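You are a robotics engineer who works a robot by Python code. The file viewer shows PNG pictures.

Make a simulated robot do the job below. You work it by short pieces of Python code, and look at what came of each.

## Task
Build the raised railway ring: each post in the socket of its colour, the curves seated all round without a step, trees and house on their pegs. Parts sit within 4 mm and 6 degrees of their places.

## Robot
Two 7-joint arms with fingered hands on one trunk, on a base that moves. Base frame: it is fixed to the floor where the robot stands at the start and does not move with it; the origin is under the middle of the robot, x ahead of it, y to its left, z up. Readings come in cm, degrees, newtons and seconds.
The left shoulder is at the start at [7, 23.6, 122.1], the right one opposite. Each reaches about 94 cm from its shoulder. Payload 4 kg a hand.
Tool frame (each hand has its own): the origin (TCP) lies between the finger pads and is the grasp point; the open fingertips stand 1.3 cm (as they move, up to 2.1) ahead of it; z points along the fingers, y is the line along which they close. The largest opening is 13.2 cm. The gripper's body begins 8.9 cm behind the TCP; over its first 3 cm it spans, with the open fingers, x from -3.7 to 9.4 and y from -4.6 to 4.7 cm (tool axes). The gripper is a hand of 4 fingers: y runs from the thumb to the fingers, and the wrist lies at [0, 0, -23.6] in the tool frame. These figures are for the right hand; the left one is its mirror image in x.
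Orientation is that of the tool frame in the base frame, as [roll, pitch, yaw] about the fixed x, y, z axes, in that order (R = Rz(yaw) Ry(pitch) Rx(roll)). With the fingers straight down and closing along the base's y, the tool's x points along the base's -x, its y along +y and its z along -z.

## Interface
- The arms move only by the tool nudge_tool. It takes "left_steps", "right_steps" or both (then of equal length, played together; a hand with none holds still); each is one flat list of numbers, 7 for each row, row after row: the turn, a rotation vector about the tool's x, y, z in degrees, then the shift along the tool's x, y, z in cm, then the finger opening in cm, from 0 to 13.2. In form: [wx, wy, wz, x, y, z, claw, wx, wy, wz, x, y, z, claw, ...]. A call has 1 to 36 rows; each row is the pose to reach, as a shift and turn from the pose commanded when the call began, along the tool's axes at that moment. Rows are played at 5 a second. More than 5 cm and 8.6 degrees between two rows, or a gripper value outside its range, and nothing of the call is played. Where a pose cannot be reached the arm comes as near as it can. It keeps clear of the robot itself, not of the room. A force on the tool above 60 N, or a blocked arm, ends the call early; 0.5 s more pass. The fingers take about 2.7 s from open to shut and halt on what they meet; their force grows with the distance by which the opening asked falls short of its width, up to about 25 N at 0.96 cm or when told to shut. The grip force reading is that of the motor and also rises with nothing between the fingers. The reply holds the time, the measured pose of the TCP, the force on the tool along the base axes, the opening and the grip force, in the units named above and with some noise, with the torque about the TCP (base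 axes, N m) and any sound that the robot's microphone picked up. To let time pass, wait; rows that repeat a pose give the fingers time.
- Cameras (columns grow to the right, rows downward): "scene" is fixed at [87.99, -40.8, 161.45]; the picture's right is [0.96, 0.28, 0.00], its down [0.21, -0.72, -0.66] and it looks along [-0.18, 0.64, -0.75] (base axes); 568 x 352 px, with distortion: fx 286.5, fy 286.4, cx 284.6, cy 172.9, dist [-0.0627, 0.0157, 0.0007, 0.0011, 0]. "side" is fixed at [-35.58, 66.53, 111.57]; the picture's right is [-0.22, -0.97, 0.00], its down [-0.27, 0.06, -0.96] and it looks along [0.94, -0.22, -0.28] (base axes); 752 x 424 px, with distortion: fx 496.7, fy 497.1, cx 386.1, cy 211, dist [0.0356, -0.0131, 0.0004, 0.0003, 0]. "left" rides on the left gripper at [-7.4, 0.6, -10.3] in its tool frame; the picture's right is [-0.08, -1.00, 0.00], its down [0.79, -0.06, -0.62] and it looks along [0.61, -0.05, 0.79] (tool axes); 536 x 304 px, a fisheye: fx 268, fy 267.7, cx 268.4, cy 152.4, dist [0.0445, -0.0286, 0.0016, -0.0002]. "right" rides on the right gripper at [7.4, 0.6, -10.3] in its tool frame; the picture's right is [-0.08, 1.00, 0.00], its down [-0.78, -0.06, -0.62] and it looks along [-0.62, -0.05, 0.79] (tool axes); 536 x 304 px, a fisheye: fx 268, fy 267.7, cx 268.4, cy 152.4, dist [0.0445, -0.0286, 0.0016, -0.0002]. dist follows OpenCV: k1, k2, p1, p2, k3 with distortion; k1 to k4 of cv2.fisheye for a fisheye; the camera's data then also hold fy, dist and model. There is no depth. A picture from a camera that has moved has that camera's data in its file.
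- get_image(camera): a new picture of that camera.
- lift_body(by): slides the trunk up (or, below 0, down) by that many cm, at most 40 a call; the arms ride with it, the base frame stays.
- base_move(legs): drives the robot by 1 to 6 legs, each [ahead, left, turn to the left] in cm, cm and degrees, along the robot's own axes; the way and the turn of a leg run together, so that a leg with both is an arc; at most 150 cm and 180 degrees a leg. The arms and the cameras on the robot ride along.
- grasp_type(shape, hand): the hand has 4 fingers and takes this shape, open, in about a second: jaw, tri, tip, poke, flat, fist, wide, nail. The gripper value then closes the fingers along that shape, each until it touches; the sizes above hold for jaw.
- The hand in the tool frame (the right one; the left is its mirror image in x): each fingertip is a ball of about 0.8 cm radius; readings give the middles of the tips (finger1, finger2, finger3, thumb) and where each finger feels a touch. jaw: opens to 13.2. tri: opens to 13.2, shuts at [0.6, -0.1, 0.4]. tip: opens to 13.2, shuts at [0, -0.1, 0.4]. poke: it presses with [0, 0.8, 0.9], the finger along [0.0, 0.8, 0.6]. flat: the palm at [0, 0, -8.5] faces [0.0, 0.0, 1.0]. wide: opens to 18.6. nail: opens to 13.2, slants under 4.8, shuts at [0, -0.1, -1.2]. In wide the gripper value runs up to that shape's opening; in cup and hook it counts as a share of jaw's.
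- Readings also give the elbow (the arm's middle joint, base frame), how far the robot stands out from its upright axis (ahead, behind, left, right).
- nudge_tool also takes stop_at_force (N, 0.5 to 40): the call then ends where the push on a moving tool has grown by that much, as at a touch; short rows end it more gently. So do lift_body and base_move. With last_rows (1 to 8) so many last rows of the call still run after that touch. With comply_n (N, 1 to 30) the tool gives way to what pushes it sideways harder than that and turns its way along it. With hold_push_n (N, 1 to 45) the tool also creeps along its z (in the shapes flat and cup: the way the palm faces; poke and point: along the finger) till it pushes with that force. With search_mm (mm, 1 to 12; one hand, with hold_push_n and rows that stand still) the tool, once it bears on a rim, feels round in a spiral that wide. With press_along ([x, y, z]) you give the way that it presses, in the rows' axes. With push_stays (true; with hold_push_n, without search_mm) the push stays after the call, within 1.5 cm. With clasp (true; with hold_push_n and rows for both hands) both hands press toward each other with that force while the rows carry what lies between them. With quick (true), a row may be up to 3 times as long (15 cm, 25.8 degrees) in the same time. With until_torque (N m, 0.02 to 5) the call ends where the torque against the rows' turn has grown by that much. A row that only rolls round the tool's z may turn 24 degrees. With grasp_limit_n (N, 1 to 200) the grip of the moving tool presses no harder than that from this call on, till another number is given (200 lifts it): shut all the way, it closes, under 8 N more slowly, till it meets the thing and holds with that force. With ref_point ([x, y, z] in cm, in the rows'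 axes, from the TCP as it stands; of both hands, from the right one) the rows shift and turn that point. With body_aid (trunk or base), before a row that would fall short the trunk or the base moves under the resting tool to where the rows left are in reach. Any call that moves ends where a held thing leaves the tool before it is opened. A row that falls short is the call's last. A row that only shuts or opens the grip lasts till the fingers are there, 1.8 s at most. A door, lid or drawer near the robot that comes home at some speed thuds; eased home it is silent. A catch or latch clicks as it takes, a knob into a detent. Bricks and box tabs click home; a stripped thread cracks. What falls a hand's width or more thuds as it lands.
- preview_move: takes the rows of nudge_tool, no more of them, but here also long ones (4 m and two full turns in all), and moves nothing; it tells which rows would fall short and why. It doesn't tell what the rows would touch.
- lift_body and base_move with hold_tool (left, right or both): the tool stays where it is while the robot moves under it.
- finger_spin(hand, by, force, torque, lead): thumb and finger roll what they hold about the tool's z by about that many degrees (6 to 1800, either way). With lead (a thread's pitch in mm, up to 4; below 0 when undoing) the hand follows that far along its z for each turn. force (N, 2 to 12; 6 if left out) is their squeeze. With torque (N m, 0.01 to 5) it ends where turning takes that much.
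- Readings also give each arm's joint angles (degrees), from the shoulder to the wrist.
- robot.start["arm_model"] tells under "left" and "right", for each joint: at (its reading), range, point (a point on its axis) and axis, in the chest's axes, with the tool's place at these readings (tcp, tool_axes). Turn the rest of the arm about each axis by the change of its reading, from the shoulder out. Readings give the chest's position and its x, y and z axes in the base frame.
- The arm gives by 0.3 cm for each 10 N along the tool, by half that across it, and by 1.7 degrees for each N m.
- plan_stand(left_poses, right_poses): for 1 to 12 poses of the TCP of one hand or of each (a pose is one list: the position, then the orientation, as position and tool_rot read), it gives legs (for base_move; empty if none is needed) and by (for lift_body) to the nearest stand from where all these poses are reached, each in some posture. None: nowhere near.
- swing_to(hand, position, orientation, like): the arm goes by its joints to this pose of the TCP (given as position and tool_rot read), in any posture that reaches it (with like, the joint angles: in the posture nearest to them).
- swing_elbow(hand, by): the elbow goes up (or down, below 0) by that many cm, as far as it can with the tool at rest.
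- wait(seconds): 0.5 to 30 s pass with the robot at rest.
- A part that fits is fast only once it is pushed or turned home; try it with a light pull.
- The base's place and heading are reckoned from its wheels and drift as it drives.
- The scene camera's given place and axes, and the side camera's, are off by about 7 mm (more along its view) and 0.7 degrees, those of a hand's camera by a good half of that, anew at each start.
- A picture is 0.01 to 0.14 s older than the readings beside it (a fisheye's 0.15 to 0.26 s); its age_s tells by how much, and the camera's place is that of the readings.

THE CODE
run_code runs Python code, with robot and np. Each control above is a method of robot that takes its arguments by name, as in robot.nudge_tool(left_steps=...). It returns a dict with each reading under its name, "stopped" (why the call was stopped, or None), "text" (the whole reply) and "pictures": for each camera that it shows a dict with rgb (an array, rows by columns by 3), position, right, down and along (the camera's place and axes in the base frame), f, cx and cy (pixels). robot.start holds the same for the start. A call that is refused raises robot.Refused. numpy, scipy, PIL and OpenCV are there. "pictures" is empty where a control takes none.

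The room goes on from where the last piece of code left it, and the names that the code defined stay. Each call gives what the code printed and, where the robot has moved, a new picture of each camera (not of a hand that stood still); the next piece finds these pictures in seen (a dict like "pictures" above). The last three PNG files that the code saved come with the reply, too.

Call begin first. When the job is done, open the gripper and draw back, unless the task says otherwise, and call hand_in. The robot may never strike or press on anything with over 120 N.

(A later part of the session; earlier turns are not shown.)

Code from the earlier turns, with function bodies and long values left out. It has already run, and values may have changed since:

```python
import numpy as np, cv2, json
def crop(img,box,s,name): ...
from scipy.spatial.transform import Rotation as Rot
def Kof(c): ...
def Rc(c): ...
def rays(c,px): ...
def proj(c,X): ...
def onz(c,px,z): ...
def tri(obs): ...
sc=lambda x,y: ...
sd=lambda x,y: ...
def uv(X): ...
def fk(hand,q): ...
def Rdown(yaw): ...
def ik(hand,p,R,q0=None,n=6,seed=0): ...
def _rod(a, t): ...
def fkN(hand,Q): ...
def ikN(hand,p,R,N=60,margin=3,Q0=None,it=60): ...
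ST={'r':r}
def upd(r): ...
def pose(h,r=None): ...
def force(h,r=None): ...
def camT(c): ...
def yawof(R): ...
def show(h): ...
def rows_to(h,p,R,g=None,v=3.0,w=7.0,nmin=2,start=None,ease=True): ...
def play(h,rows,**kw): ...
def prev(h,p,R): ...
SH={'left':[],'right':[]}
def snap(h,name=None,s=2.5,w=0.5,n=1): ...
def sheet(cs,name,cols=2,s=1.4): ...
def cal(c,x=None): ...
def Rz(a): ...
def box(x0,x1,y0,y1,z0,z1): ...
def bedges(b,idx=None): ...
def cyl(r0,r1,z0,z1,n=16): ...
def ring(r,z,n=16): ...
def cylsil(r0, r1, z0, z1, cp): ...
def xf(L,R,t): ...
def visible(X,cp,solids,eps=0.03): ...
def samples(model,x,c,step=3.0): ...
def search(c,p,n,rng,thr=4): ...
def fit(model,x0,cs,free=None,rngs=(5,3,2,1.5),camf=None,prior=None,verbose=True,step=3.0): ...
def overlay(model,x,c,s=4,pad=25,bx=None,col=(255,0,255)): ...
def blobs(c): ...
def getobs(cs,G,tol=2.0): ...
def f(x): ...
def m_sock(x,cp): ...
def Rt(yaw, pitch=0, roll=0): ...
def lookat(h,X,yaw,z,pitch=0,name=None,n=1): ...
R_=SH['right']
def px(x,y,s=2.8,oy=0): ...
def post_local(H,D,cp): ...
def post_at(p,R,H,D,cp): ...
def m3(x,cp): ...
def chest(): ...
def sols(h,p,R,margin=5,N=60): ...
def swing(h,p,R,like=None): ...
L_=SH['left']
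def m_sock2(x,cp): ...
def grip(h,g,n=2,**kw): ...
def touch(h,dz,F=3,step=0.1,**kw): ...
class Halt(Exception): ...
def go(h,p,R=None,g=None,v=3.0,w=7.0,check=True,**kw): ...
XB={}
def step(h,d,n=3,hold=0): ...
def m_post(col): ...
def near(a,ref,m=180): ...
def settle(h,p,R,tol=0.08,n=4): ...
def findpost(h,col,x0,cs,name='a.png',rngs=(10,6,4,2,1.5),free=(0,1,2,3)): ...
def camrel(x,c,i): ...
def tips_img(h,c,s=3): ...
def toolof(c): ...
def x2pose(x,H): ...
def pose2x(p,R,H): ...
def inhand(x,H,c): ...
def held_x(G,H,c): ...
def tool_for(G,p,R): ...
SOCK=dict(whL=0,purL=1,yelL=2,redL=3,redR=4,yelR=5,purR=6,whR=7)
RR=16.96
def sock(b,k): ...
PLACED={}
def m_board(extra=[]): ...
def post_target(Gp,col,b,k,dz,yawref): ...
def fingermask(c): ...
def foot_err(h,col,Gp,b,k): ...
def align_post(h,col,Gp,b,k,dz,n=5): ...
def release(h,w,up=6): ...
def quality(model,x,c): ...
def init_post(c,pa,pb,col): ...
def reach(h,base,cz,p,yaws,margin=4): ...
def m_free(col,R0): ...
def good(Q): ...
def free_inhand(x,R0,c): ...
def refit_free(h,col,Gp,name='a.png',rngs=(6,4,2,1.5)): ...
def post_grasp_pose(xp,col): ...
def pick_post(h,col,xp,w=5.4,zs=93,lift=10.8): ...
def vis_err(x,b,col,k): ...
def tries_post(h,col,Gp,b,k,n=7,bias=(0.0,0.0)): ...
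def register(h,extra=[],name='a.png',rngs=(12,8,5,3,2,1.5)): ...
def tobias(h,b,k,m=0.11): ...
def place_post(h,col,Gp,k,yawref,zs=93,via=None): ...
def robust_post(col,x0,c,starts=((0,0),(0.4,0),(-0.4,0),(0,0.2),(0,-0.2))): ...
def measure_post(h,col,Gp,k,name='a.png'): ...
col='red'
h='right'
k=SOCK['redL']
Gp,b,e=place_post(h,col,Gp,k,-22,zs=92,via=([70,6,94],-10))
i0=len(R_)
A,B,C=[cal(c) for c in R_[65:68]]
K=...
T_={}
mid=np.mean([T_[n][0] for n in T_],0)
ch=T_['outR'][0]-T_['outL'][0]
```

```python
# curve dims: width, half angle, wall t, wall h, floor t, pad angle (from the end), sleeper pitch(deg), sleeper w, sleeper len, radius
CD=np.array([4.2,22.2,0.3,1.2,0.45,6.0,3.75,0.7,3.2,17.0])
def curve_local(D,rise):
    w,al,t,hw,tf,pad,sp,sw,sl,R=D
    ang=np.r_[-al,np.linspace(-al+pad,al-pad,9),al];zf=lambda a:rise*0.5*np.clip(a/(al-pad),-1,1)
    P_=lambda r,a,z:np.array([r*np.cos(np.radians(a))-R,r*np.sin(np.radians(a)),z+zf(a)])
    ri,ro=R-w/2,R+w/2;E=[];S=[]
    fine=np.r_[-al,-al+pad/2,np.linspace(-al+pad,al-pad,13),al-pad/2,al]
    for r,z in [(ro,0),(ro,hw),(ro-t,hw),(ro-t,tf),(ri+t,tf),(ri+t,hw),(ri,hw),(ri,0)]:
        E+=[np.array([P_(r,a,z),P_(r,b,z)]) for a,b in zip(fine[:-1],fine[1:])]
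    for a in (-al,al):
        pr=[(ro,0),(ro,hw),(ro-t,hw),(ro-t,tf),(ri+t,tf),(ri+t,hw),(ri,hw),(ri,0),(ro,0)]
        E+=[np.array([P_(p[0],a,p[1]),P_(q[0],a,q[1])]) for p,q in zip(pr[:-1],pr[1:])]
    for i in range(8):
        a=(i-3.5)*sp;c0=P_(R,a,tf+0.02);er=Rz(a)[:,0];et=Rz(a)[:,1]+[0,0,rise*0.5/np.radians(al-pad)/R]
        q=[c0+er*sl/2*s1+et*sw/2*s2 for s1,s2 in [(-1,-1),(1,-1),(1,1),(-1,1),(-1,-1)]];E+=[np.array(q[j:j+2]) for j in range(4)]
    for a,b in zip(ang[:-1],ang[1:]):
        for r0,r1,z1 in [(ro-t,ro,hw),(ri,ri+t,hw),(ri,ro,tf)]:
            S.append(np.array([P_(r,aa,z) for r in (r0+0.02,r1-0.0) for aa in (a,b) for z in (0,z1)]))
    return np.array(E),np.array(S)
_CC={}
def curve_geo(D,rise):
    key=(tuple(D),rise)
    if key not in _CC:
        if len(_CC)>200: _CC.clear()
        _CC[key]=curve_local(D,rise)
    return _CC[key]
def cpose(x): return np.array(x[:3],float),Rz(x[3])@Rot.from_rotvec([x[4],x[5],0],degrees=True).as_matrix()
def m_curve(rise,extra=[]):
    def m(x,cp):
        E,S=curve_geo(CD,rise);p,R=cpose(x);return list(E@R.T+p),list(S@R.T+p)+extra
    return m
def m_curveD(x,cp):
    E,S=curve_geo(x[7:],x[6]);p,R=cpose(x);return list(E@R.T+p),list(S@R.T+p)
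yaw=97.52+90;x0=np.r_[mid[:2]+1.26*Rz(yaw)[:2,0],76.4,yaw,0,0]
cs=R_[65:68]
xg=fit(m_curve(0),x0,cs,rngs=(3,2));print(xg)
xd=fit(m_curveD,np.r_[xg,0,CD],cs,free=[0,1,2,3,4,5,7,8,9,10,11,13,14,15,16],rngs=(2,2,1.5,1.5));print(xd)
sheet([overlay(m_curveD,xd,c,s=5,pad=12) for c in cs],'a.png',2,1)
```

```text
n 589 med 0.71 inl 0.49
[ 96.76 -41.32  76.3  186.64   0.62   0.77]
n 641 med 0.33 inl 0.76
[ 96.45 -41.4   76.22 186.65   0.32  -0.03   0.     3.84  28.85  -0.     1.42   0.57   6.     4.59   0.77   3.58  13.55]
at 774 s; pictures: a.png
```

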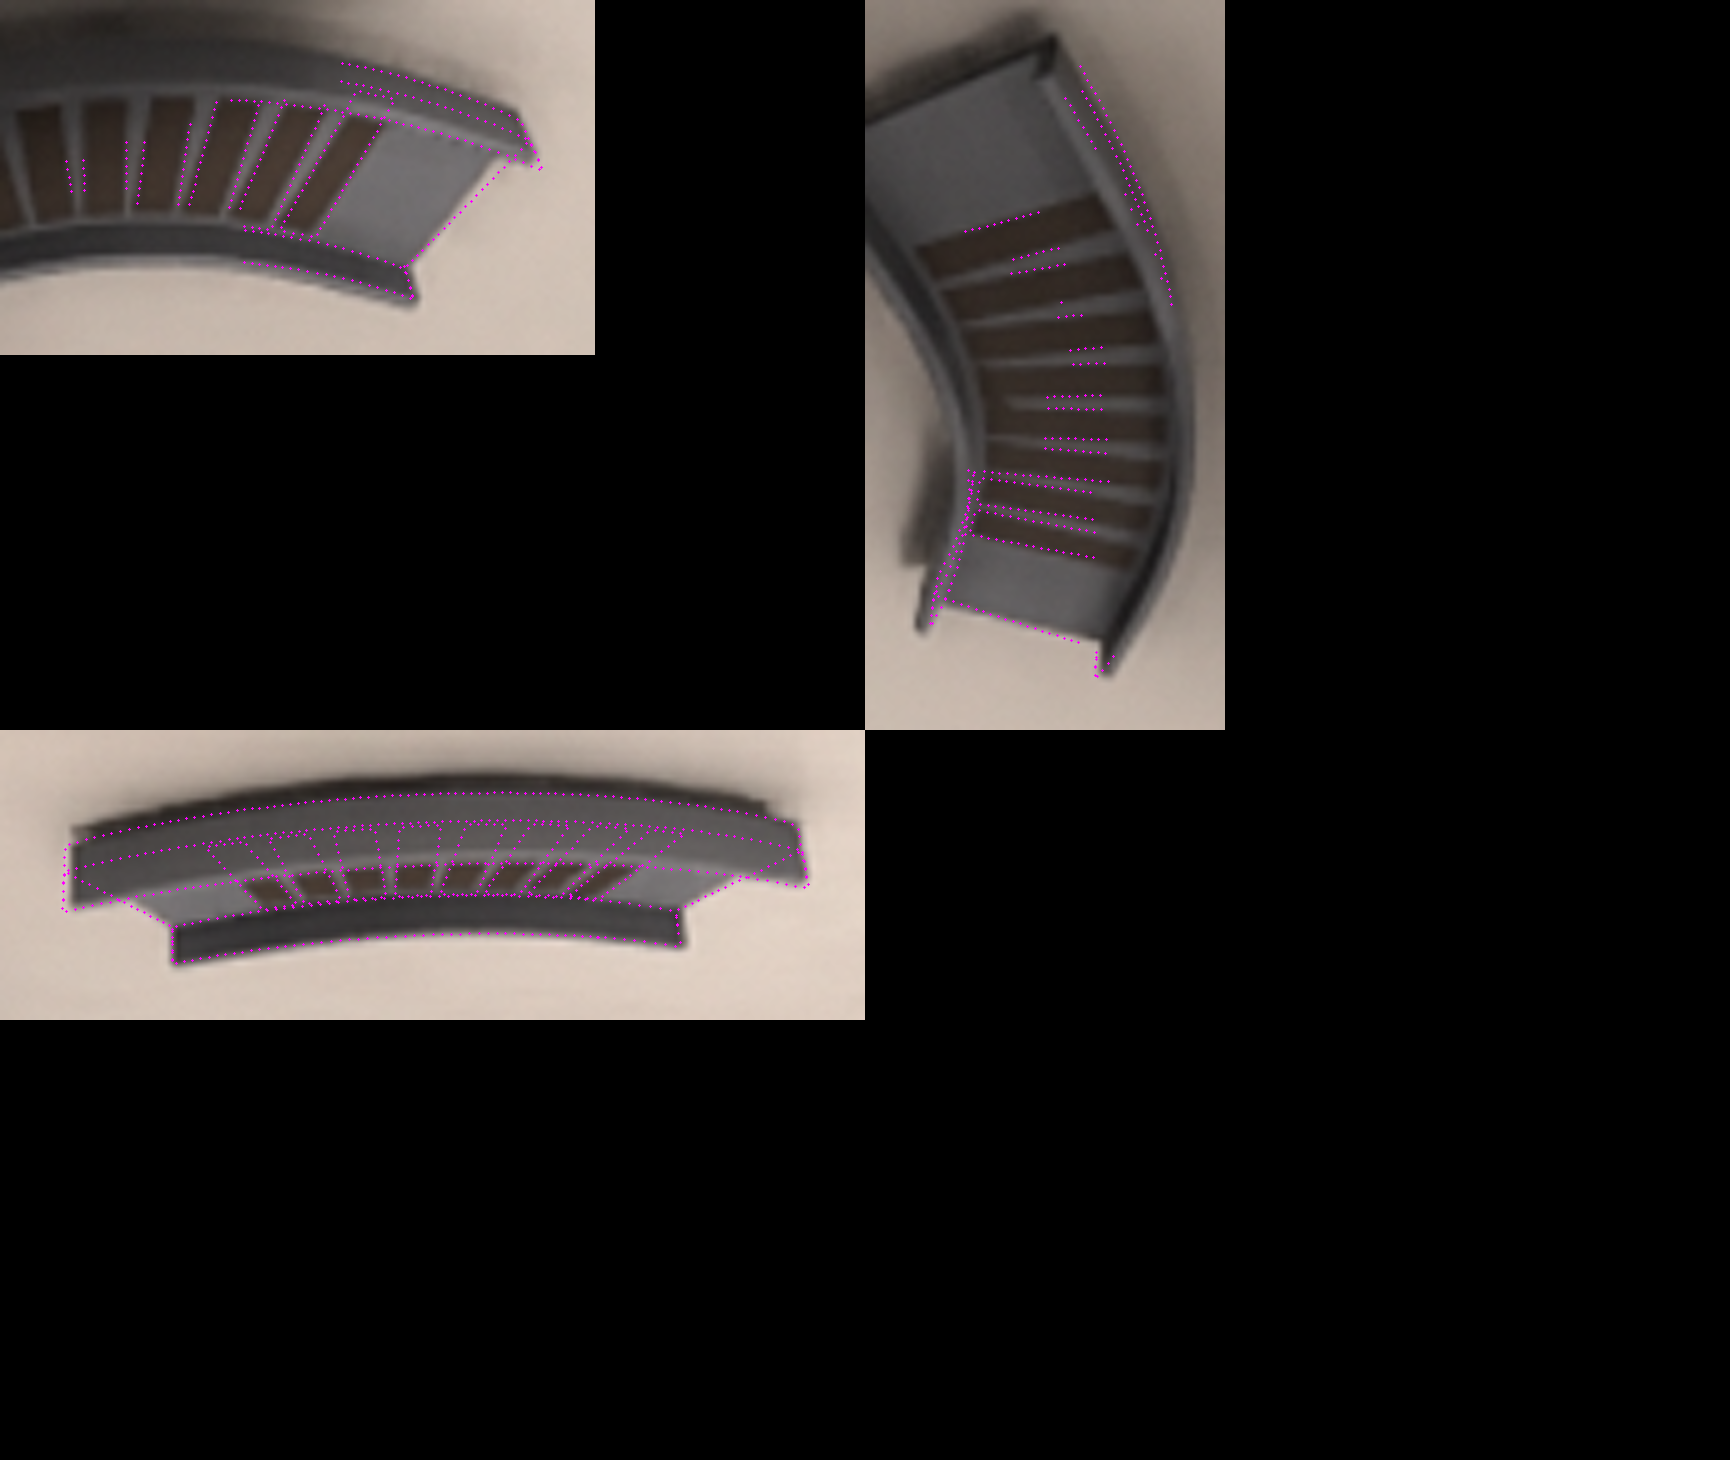

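```python
_snap=snap
def snap(h,name=None,s=2.5,w=0.5,n=1):
    c=_snap(h,name,s,w,n)
    if h in SH: c['tips']=np.array(ST['r'][h+'_fingertips']);c['side']=h;c['fm3']=make_mask(c)
    return c
def make_mask(c):
    h=c['hand'];tips=c.get('tips');cc=cal(c);tp,tR=toolof(c)
    if tips is None: tips=np.array([[2.3,7.4,.5],[0,7.4,.5],[-2.3,7.4,.5],[0,-7.6,.4]])
    al=np.zeros(c['rgb'].shape[:2],np.uint8);core=al.copy();sph=np.random.RandomState(0).randn(200,3);sph/=np.linalg.norm(sph,axis=1)[:,None]
    def hull(P_,im): cv2.fillConvexPoly(im,cv2.convexHull(proj(cc,tp+np.array(P_)@tR.T).round().astype(np.int32)),1)
    for t in tips:
        sg=np.sign(t[1]) if abs(t[1])>0.3 else 1
        P_=list(t+0.95*sph)+[[t[0]+dx,sg*y,z] for dx in (-1.3,1.3) for y,z in [(11,0),(11,-4),(8,-8),(2.2,-8),(min(abs(t[1])+0.5,4.6),-4)]]
        hull(P_,al);hull(t+0.9*sph,core)
    im=cv2.GaussianBlur(c['rgb'],(0,0),1).astype(int);m=((im.max(2)<85)&(im.max(2)-im.min(2)<16)&(im[...,1]-im[...,0]<6)&(im[...,2]-im[...,1]<5)).astype(np.uint8)*al
    m=cv2.morphologyEx(m,cv2.MORPH_OPEN,np.ones((5,5)));m=cv2.morphologyEx(m,cv2.MORPH_CLOSE,np.ones((15,15)))|core
    n,lab,st,_=cv2.connectedComponentsWithStats(m);m=np.isin(lab,[i for i in range(1,n) if st[i,4]>500]).astype(np.uint8)
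    cn,_=cv2.findContours(m,cv2.RETR_EXTERNAL,cv2.CHAIN_APPROX_SIMPLE);cv2.drawContours(m,cn,-1,1,-1)
    return cv2.dilate(m,np.ones((5,5)))>0
_fm=fingermask
def fingermask(c): return c['fm3'] if 'fm3' in c else _fm(c)
for c in R_[65:68]+L_[14:22]: c['fm3']=make_mask(c)
# dims: width, end gap, wall t, wall h, floor t, pad length, sleeper pitch (cm), sleeper w, sleeper len ; origin: ring point at radius RR midway between the posts
CD=np.array([4.2,0.08,0.3,1.2,0.45,1.9,1.1,0.75,3.3])
def curve_local(D,rise):
    w,gap,t,hw,tf,L,sp,sw,sl=D;al=np.radians(22.5);Ra=RR-L/np.tan(al);cx=L/np.sin(al)-RR;sa=Ra*al
    def P_(dr,s,z):
        a=np.clip(s/Ra,-al,al);ex=s-a*Ra
        return np.array([cx+(Ra+dr)*np.cos(a)-ex*np.sin(a),(Ra+dr)*np.sin(a)+ex*np.cos(a),z+rise*0.5*a/al])
    se=sa+L-gap;ri,ro=-w/2,w/2;E=[];S=[]
    fine=np.r_[-se,np.linspace(-sa,sa,13),se];ang=np.r_[-se,np.linspace(-sa,sa,7),se]
    pr=[(ro,0),(ro,hw),(ro-t,hw),(ro-t,tf),(ri+t,tf),(ri+t,hw),(ri,hw),(ri,0),(ro,0)]
    for r,z in pr[:-1]: E+=[np.array([P_(r,a,z),P_(r,b,z)]) for a,b in zip(fine[:-1],fine[1:])]
    for a in (-se,se): E+=[np.array([P_(p[0],a,p[1]),P_(q[0],a,q[1])]) for p,q in zip(pr[:-1],pr[1:])]
    for i in range(8):
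        s=(i-3.5)*sp;a=np.degrees(s/Ra);c0=P_(0,s,tf+0.03);er=Rz(a)[:,0];et=Rz(a)[:,1]+[0,0,rise*0.5/sa]
        q=[c0+er*sl/2*s1+et*sw/2*s2 for s1,s2 in [(-1,-1),(1,-1),(1,1),(-1,1)]];E+=[np.array(q[0:2]),np.array(q[2:4])]
    for a,b in zip(ang[:-1],ang[1:]):
        for r0,r1,z1 in [(ro-t+0.02,ro,hw),(ri+0.03,ri+t,hw),(ri+0.03,ro,tf-0.03)]:
            S.append(np.array([P_(r,aa,z) for r in (r0,r1) for aa in (a,b) for z in (0.01,z1-0.01)]))
    return np.array(E),np.array(S)
_CC.clear()
xg=fit(m_curve(0),[96.8,-41.35,76.35,186.6,0,0],cs,rngs=(3,2));print(xg)
xd=fit(m_curveD,np.r_[xg,0,CD],cs,free=[0,1,2,3,4,5,7,8,9,10,11,12,13,14],rngs=(2,2,1.5,1.5));print(xd)
sheet([overlay(m_curveD,xd,c,s=5,pad=12) for c in cs]+[np.repeat(cs[0]['fm3'][...,None],3,2).astype(np.uint8)*100+cs[0]['rgb']//2],'a.png',2,1)
```

```text
n 1071 med 0.46 inl 0.68
[ 96.79 -41.34  76.36 187.58   0.16   0.39]
n 1050 med 0.28 inl 0.86
[ 96.93 -41.32  76.32 187.66   0.23  -0.95   0.     4.42   0.1    0.3    1.27   0.47   2.53   1.08   0.76   3.3 ]
at 774 s; pictures: a.png
```

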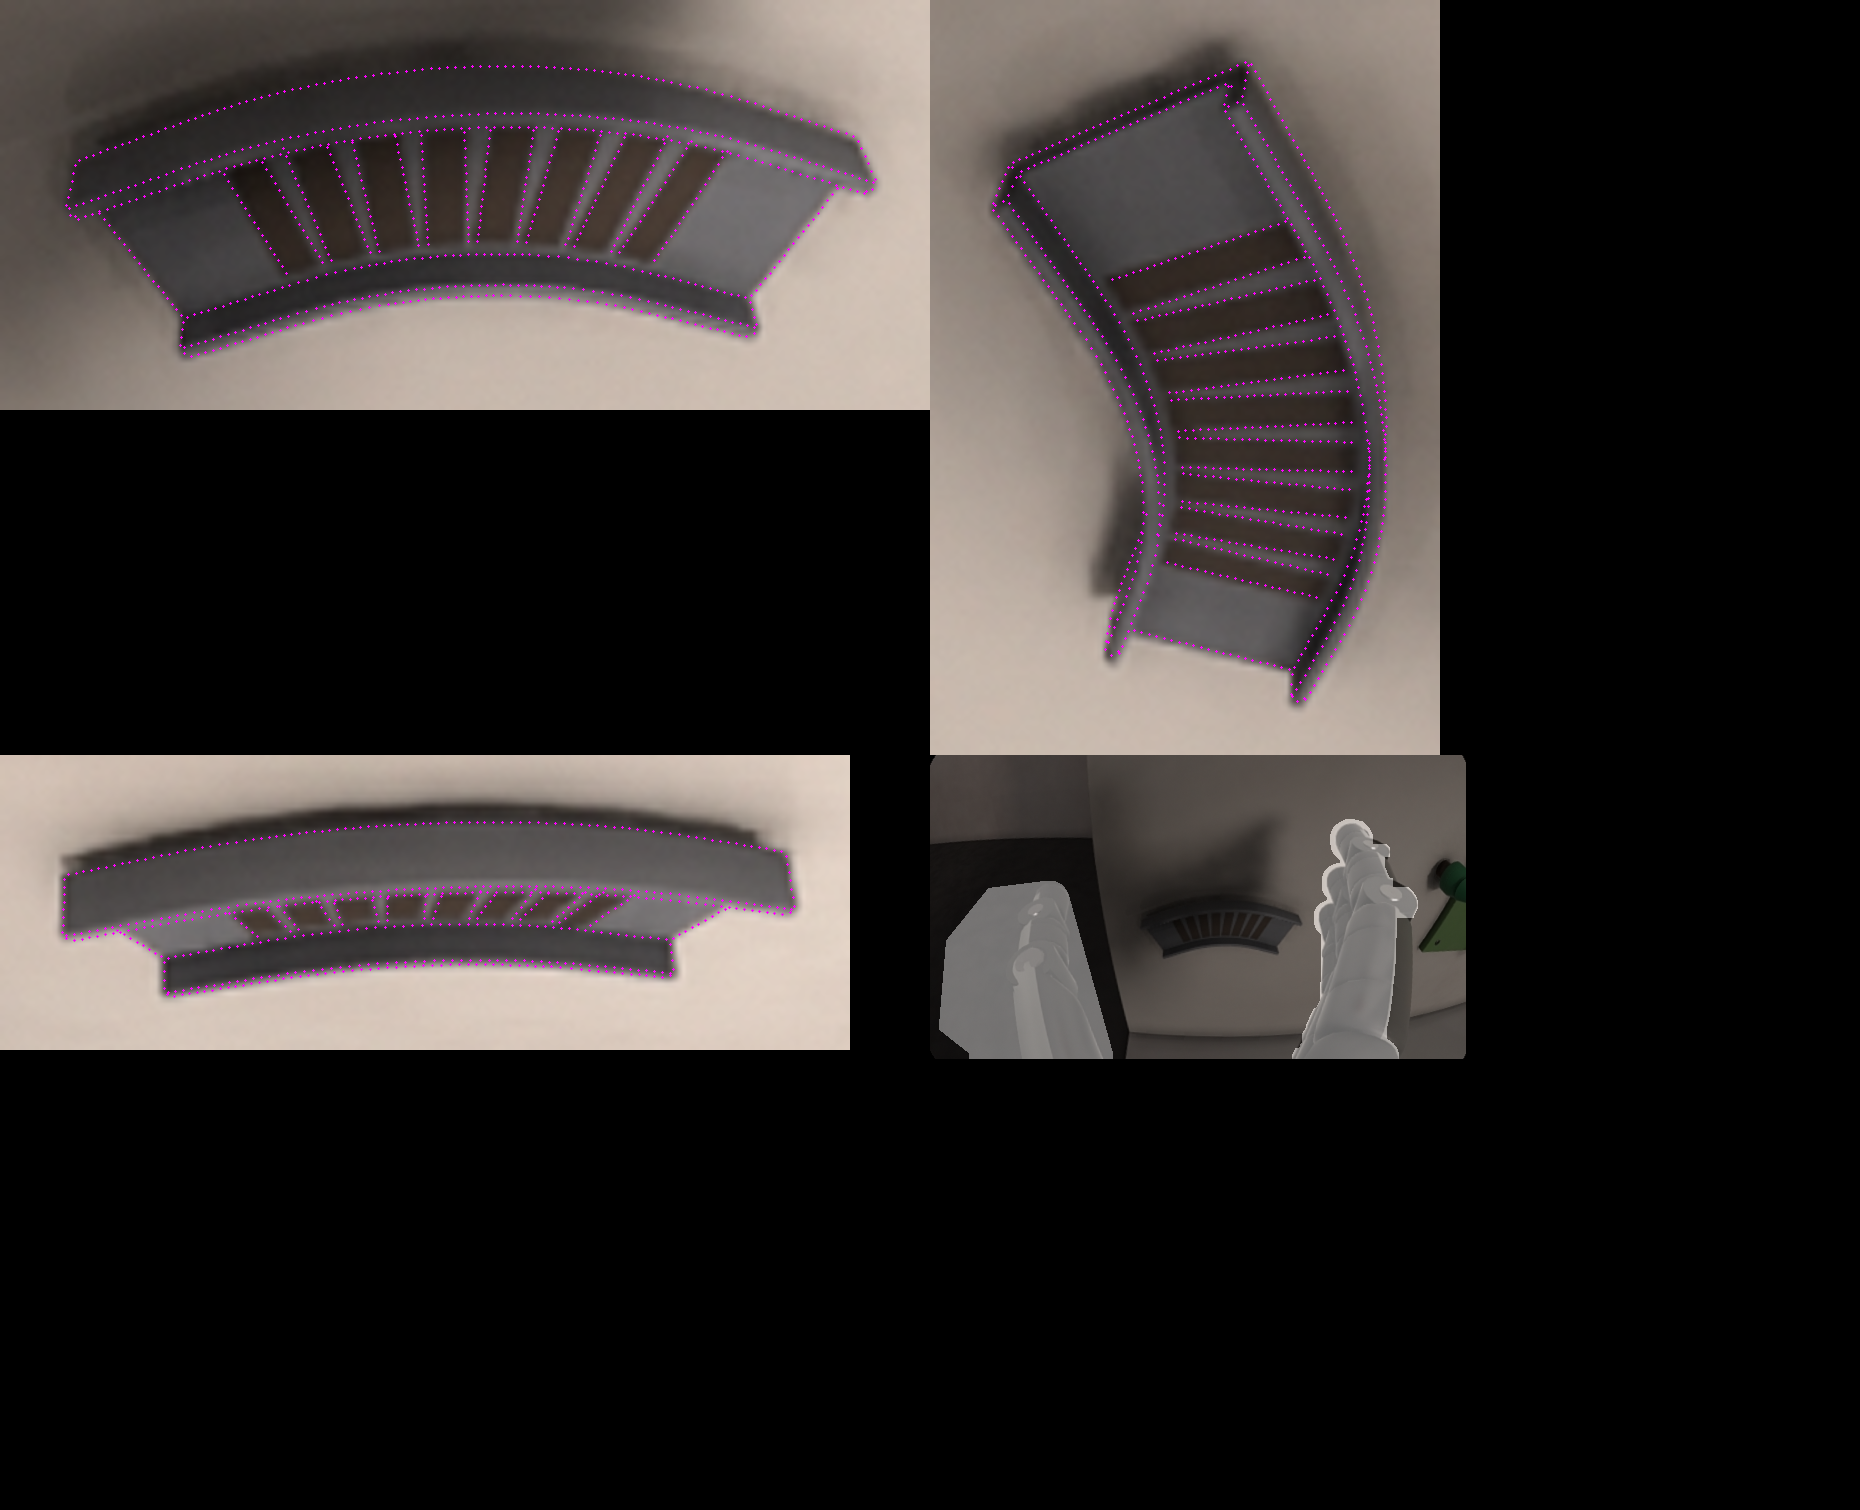

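```python
CD=np.array([4.38,0.1,0.3,1.25,0.47,2.5,1.08,0.76,3.3])
go(h,[84,-36,98],30)
CI={'t1':(14,[(644,113),(1183,127),(718,253),(1114,250)]),'t2':(14,[(597,422),(1043,408),(660,510),(980,501)]),'g2':(14,[(648,577),(1003,601),(684,640),(942,654)]),
'b1':(16,[(685,103),(1196,196),(731,248),(1110,301)]),'b2':(16,[(650,372),(1084,429),(690,476),(1005,507)]),'t3':(16,[(704,622),(1024,636),(730,675),(966,687)]),'b3':(16,[(657,724),(936,731),(690,766),(895,766)])}
XC={'g1':xd[:6].copy()};ims=[]
cs=L_[14:19]+L_[20:22]
for n,(i,pp) in CI.items():
    X=onz(cal(L_[i]),[px(*p) for p in pp],77.6);ch=(X[1]-X[0]+X[3]-X[2]);yaw=np.degrees(np.arctan2(ch[1],ch[0]))+90
    x=fit(m_curve(0),np.r_[X.mean(0)[:2]+1.26*Rz(yaw)[:2,0],76.35,yaw,0,0],[L_[i],L_[i+1]],rngs=(3,2),verbose=False)
    use=[c for c in cs if np.linalg.norm(c['position']-x[:3])<30];res=[]
    for rs in (-1,0,1):
        y=x.copy();y[4]-=rs*5
        y=fit(m_curve(rs),y,use,rngs=(3,2,1.5),verbose=False);res.append((np.mean([quality(m_curve(rs),y,c)[1] for c in use]),rs,y))
    q,rs,y=max(res,key=lambda a:a[0])
    z=fit(m_curveD,np.r_[y,rs,CD],use,free=range(7),rngs=(2,1.5),verbose=False)
    print(n,[(round(a,2),b_) for a,b_,_ in res],y,'free rise',z[4:7],[c['id'] for c in use]);XC[n]=y
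    ims.append(overlay(m_curve(rs),y,L_[i],s=4,pad=8))
sheet(ims,'a.png',2,1)
```

```text
t1 [(np.float64(0.74), -1), (np.float64(0.72), 0), (np.float64(0.62), 1)] [ 59.41  40.93  76.3  185.65   5.85   3.12] free rise [ 6.23  2.77 -1.09] [14, 15, 16, 18]
t2 [(np.float64(0.48), -1), (np.float64(0.47), 0), (np.float64(0.43), 1)] [ 69.48  39.35  76.25 185.43   5.26   3.46] free rise [ 5.24  3.47 -0.99] [14, 15, 16, 20]
g2 [(np.float64(0.85), -1), (np.float64(0.84), 0), (np.float64(0.81), 1)] [ 77.96  40.69  76.06 176.51   7.02   1.93] free rise [ 1.23  2.16 -0.01] [15, 20]
b1 [(np.float64(0.48), -1), (np.float64(0.52), 0), (np.float64(0.57), 1)] [ 60.51  58.86  76.38 177.54  -5.76   2.2 ] free rise [-7.58  2.48  1.3 ] [15, 16, 17, 18]
b2 [(np.float64(0.49), -1), (np.float64(0.56), 0), (np.float64(0.6), 1)] [ 69.01  58.    76.4  176.69  -5.74   2.43] free rise [-6.23  2.44  1.09] [15, 16, 17, 18]
t3 [(np.float64(0.94), -1), (np.float64(0.92), 0), (np.float64(0.82), 1)] [ 81.02  59.81  76.46 175.24   6.17   2.94] free rise [ 6.07  2.98 -0.97] [15, 17]
Traceback (most recent call last):
  File "code62", line 14, in <module>
    y=fit(m_curve(rs),y,use,rngs=(3,2,1.5),verbose=False);res.append((np.mean([quality(m_curve(rs),y,c)[1] for c in use]),rs,y))
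  File "code10", line 78, in fit
    s=least_squares(f,x[free],loss='cauchy',f_scale=max(0.4,rng/4),max_nfev=8,diff_step=None,x_scale='jac');x[free]=s.x
  File "code10", line 77, in f
    return np.concatenate(out)
           ~~~~~~~~~~~~~~^^^^^
ValueError: need at least one array to concatenate
at 777 s; pictures: scene, right, side
```

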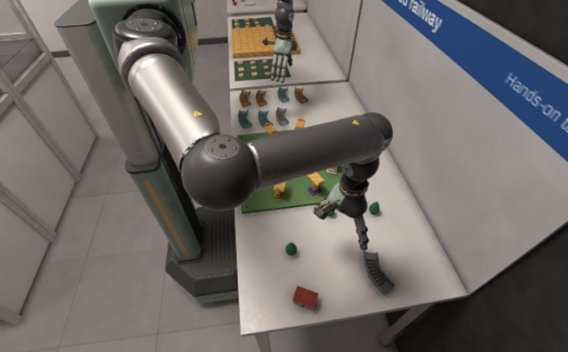

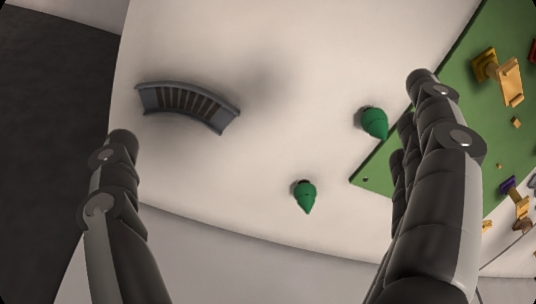

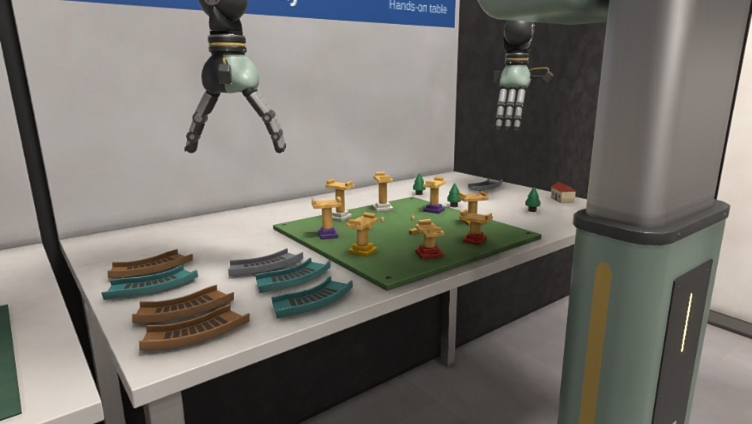

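```python
RISE={'g':0,'t':-1,'b':1}
def curve_grasp_pose(x,out=True,zc=77.17):
    p,R=cpose(x);g=p+R@[0.5,0,0.82];g[2]=zc
    Rt_=Rz(x[3]-90 if out else x[3]+90)@Rot.from_euler('x',2.3,degrees=True).as_matrix()@np.diag([-1,1,-1.])
    return g-Rt_@[0,-0.07,0.45],Rt_
def findcurve(rs,x0,cs,rngs=(5,3,2,1.5),name='a.png',sig=(9,9,0.1,9,1.0,1.0),multi=True):
    m=m_curve(rs);x0=np.array(x0,float);best=None
    for dt in ((0,0.45,-0.45) if multi else (0,)):
        y=x0.copy();y[:3]+=Rz(x0[3])@[0,dt,0]
        x=fit(m,y,cs,rngs=rngs if dt==0 else rngs[1:],prior=lambda x:(x-x0)/np.array(sig),verbose=False);q=np.mean([quality(m,x,c)[1] for c in cs])
        if best is None or q>best[0]+0.01: best=(q,x)
        if q>0.8: break
    print('curve q %.2f'%best[0],best[1])
    if name: sheet([overlay(m,best[1],c,s=3,bx=(0,0,536,304)) for c in cs[-1:]],name,1,1)
    return best[1],best[0]
def cinhand(x,c):
    p,R=cpose(x);tp,tR=toolof(c);return tR.T@(p-tp),tR.T@R
def pick_curve(h,rs,x,zs=92,w=6.2,out=True,lift=14):
    x=np.array(x,float);xin=x.copy();p,R=curve_grasp_pose(x,out)
    go(h,[p[0],p[1],zs],R,g=8);go(h,p+[0,0,6],R,g=w)
    for it in range(2):
        c=snap(h);x0=x.copy();x0[2]=76.35
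        x,q=findcurve(rs,x0,[c],rngs=(8,5,3,2,1.5) if it==0 else (3,2,1.5))
        if q<0.55 or np.linalg.norm(x[:2]-x0[:2])>1.0: raise Halt('curve not where expected')
        p,R=curve_grasp_pose(x,out)
        if it==0: go(h,p+[0,0,2.5],R,v=2);go(h,p+[0,0,0.15],R,v=0.6,stop_at_force=4)
        if ST['r']['stopped']: raise Halt('touched')
        settle(h,p,R,tol=0.12,n=3)
    grip(h,5.0,2);r=grip(h,0,5,grasp_limit_n=12);c=snap(h);show(h);print(ST['r'].get(h+'_touch'))
    if not 3.7<ST['r'][h+'_width']<4.6: raise Halt('bad width')
    x,q=findcurve(rs,x,[c],rngs=(4,3,2,1.5),name='b.png',sig=(9,9,0.15,9,3,3));Gc=cinhand(x,c);print('in hand',Gc[0])
    p,R=pose(h);go(h,p+[0,0,2],R,v=0.8);go(h,p+[0,0,lift],R)
    return Gc
upd(robot.lift_body(by=-7,hold_tool='both'))
h='right';x=XC['g1'].copy();x[4:]=0
Gc=pick_curve(h,0,x)
```

```text
curve q 0.90 [ 96.94 -41.29  76.52 187.74   0.38  -3.45]
curve q 0.65 [ 96.96 -41.13  76.03 188.1   -1.86  -4.  ]
right p [ 96.5  -41.27  77.77] yaw 98.0 z [-2.4  0.1] w 3.8 gf 12.1 F [-0.6  0.7  1. ] q [  78.   38. -125.   40.  -55.   25.  -85.]
[[2.19, 1.96, 0.49], [0.12, 2.19, 0.49], [-2.26, 2.06, 0.47], [-0.16, -2.25, 0.35]]
curve q 0.67 [ 96.97 -40.88  76.08 189.51  -2.13  -3.93]
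in hand [-0.11 -0.57  1.56]
at 795 s; pictures: scene, right, side, a.png, b.png
```

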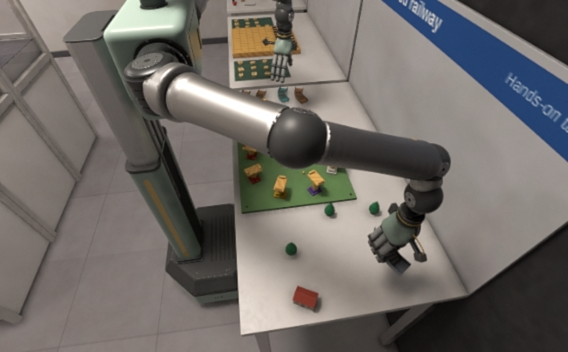

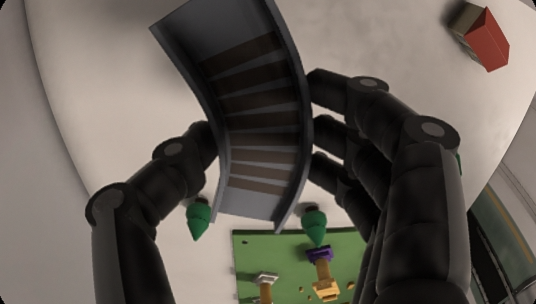

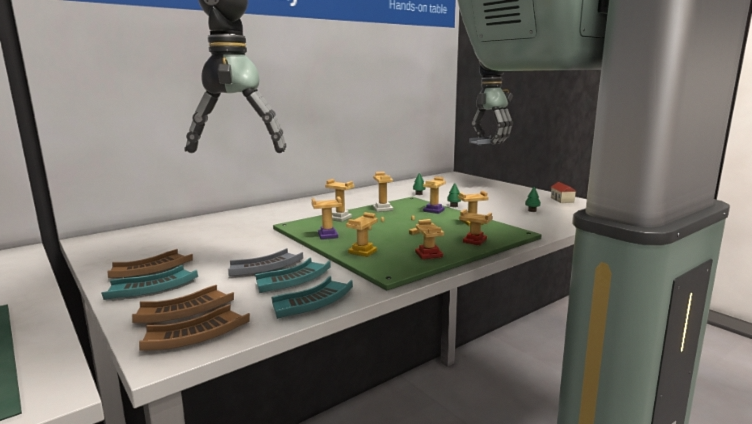

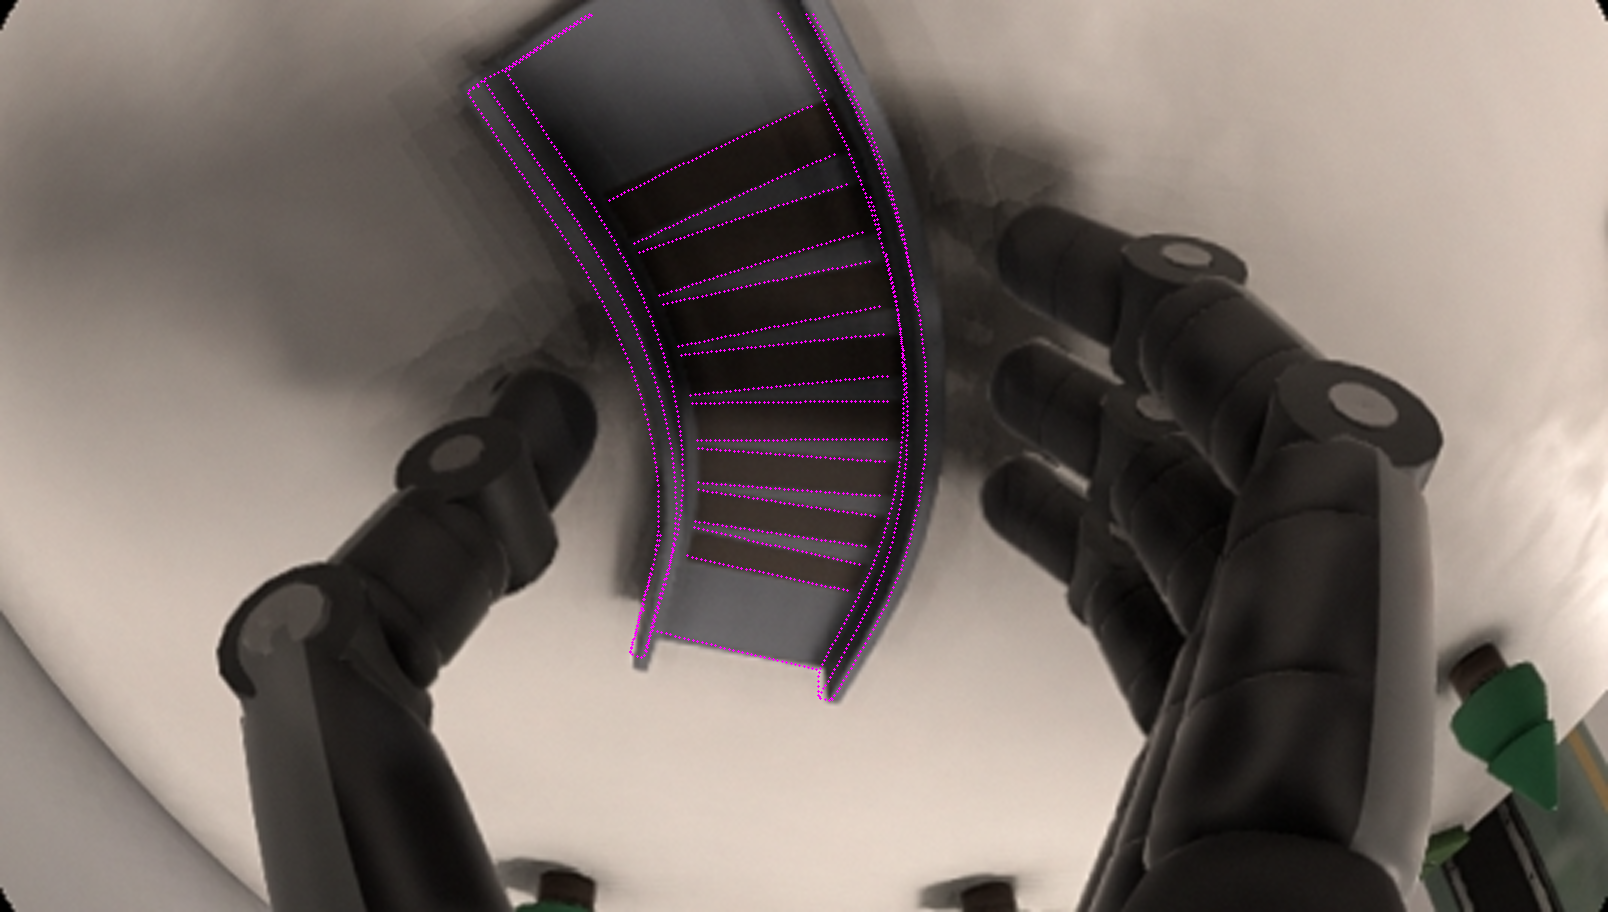

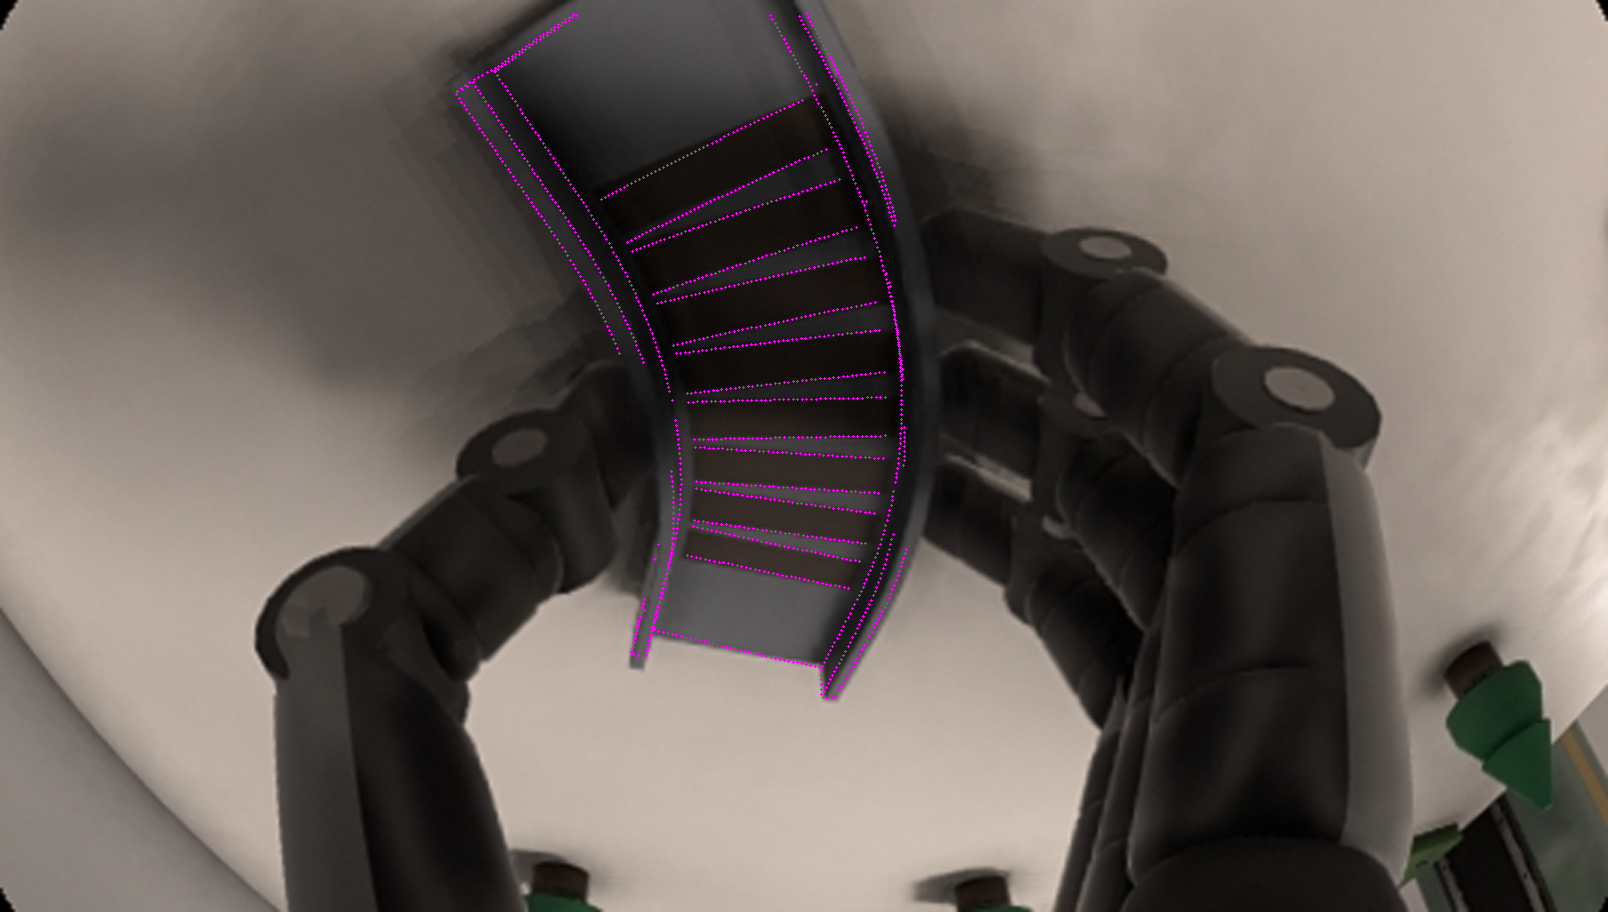

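```python
go(h,[88,-22,99],90);go(h,[80,-4,100],Rt(90,20));go(h,[80,0,101],Rt(90,45))
go('left',[80,28,98],Rt(90,-25));go('left',[80,13,96],Rt(90,-48))
cl=snap('left',n=4);cr=snap('right',n=4)
sheet([cl,cr],'a.png',1,2.8)
```

```text
at 807 s; pictures: scene, right, left, side, a.png
```

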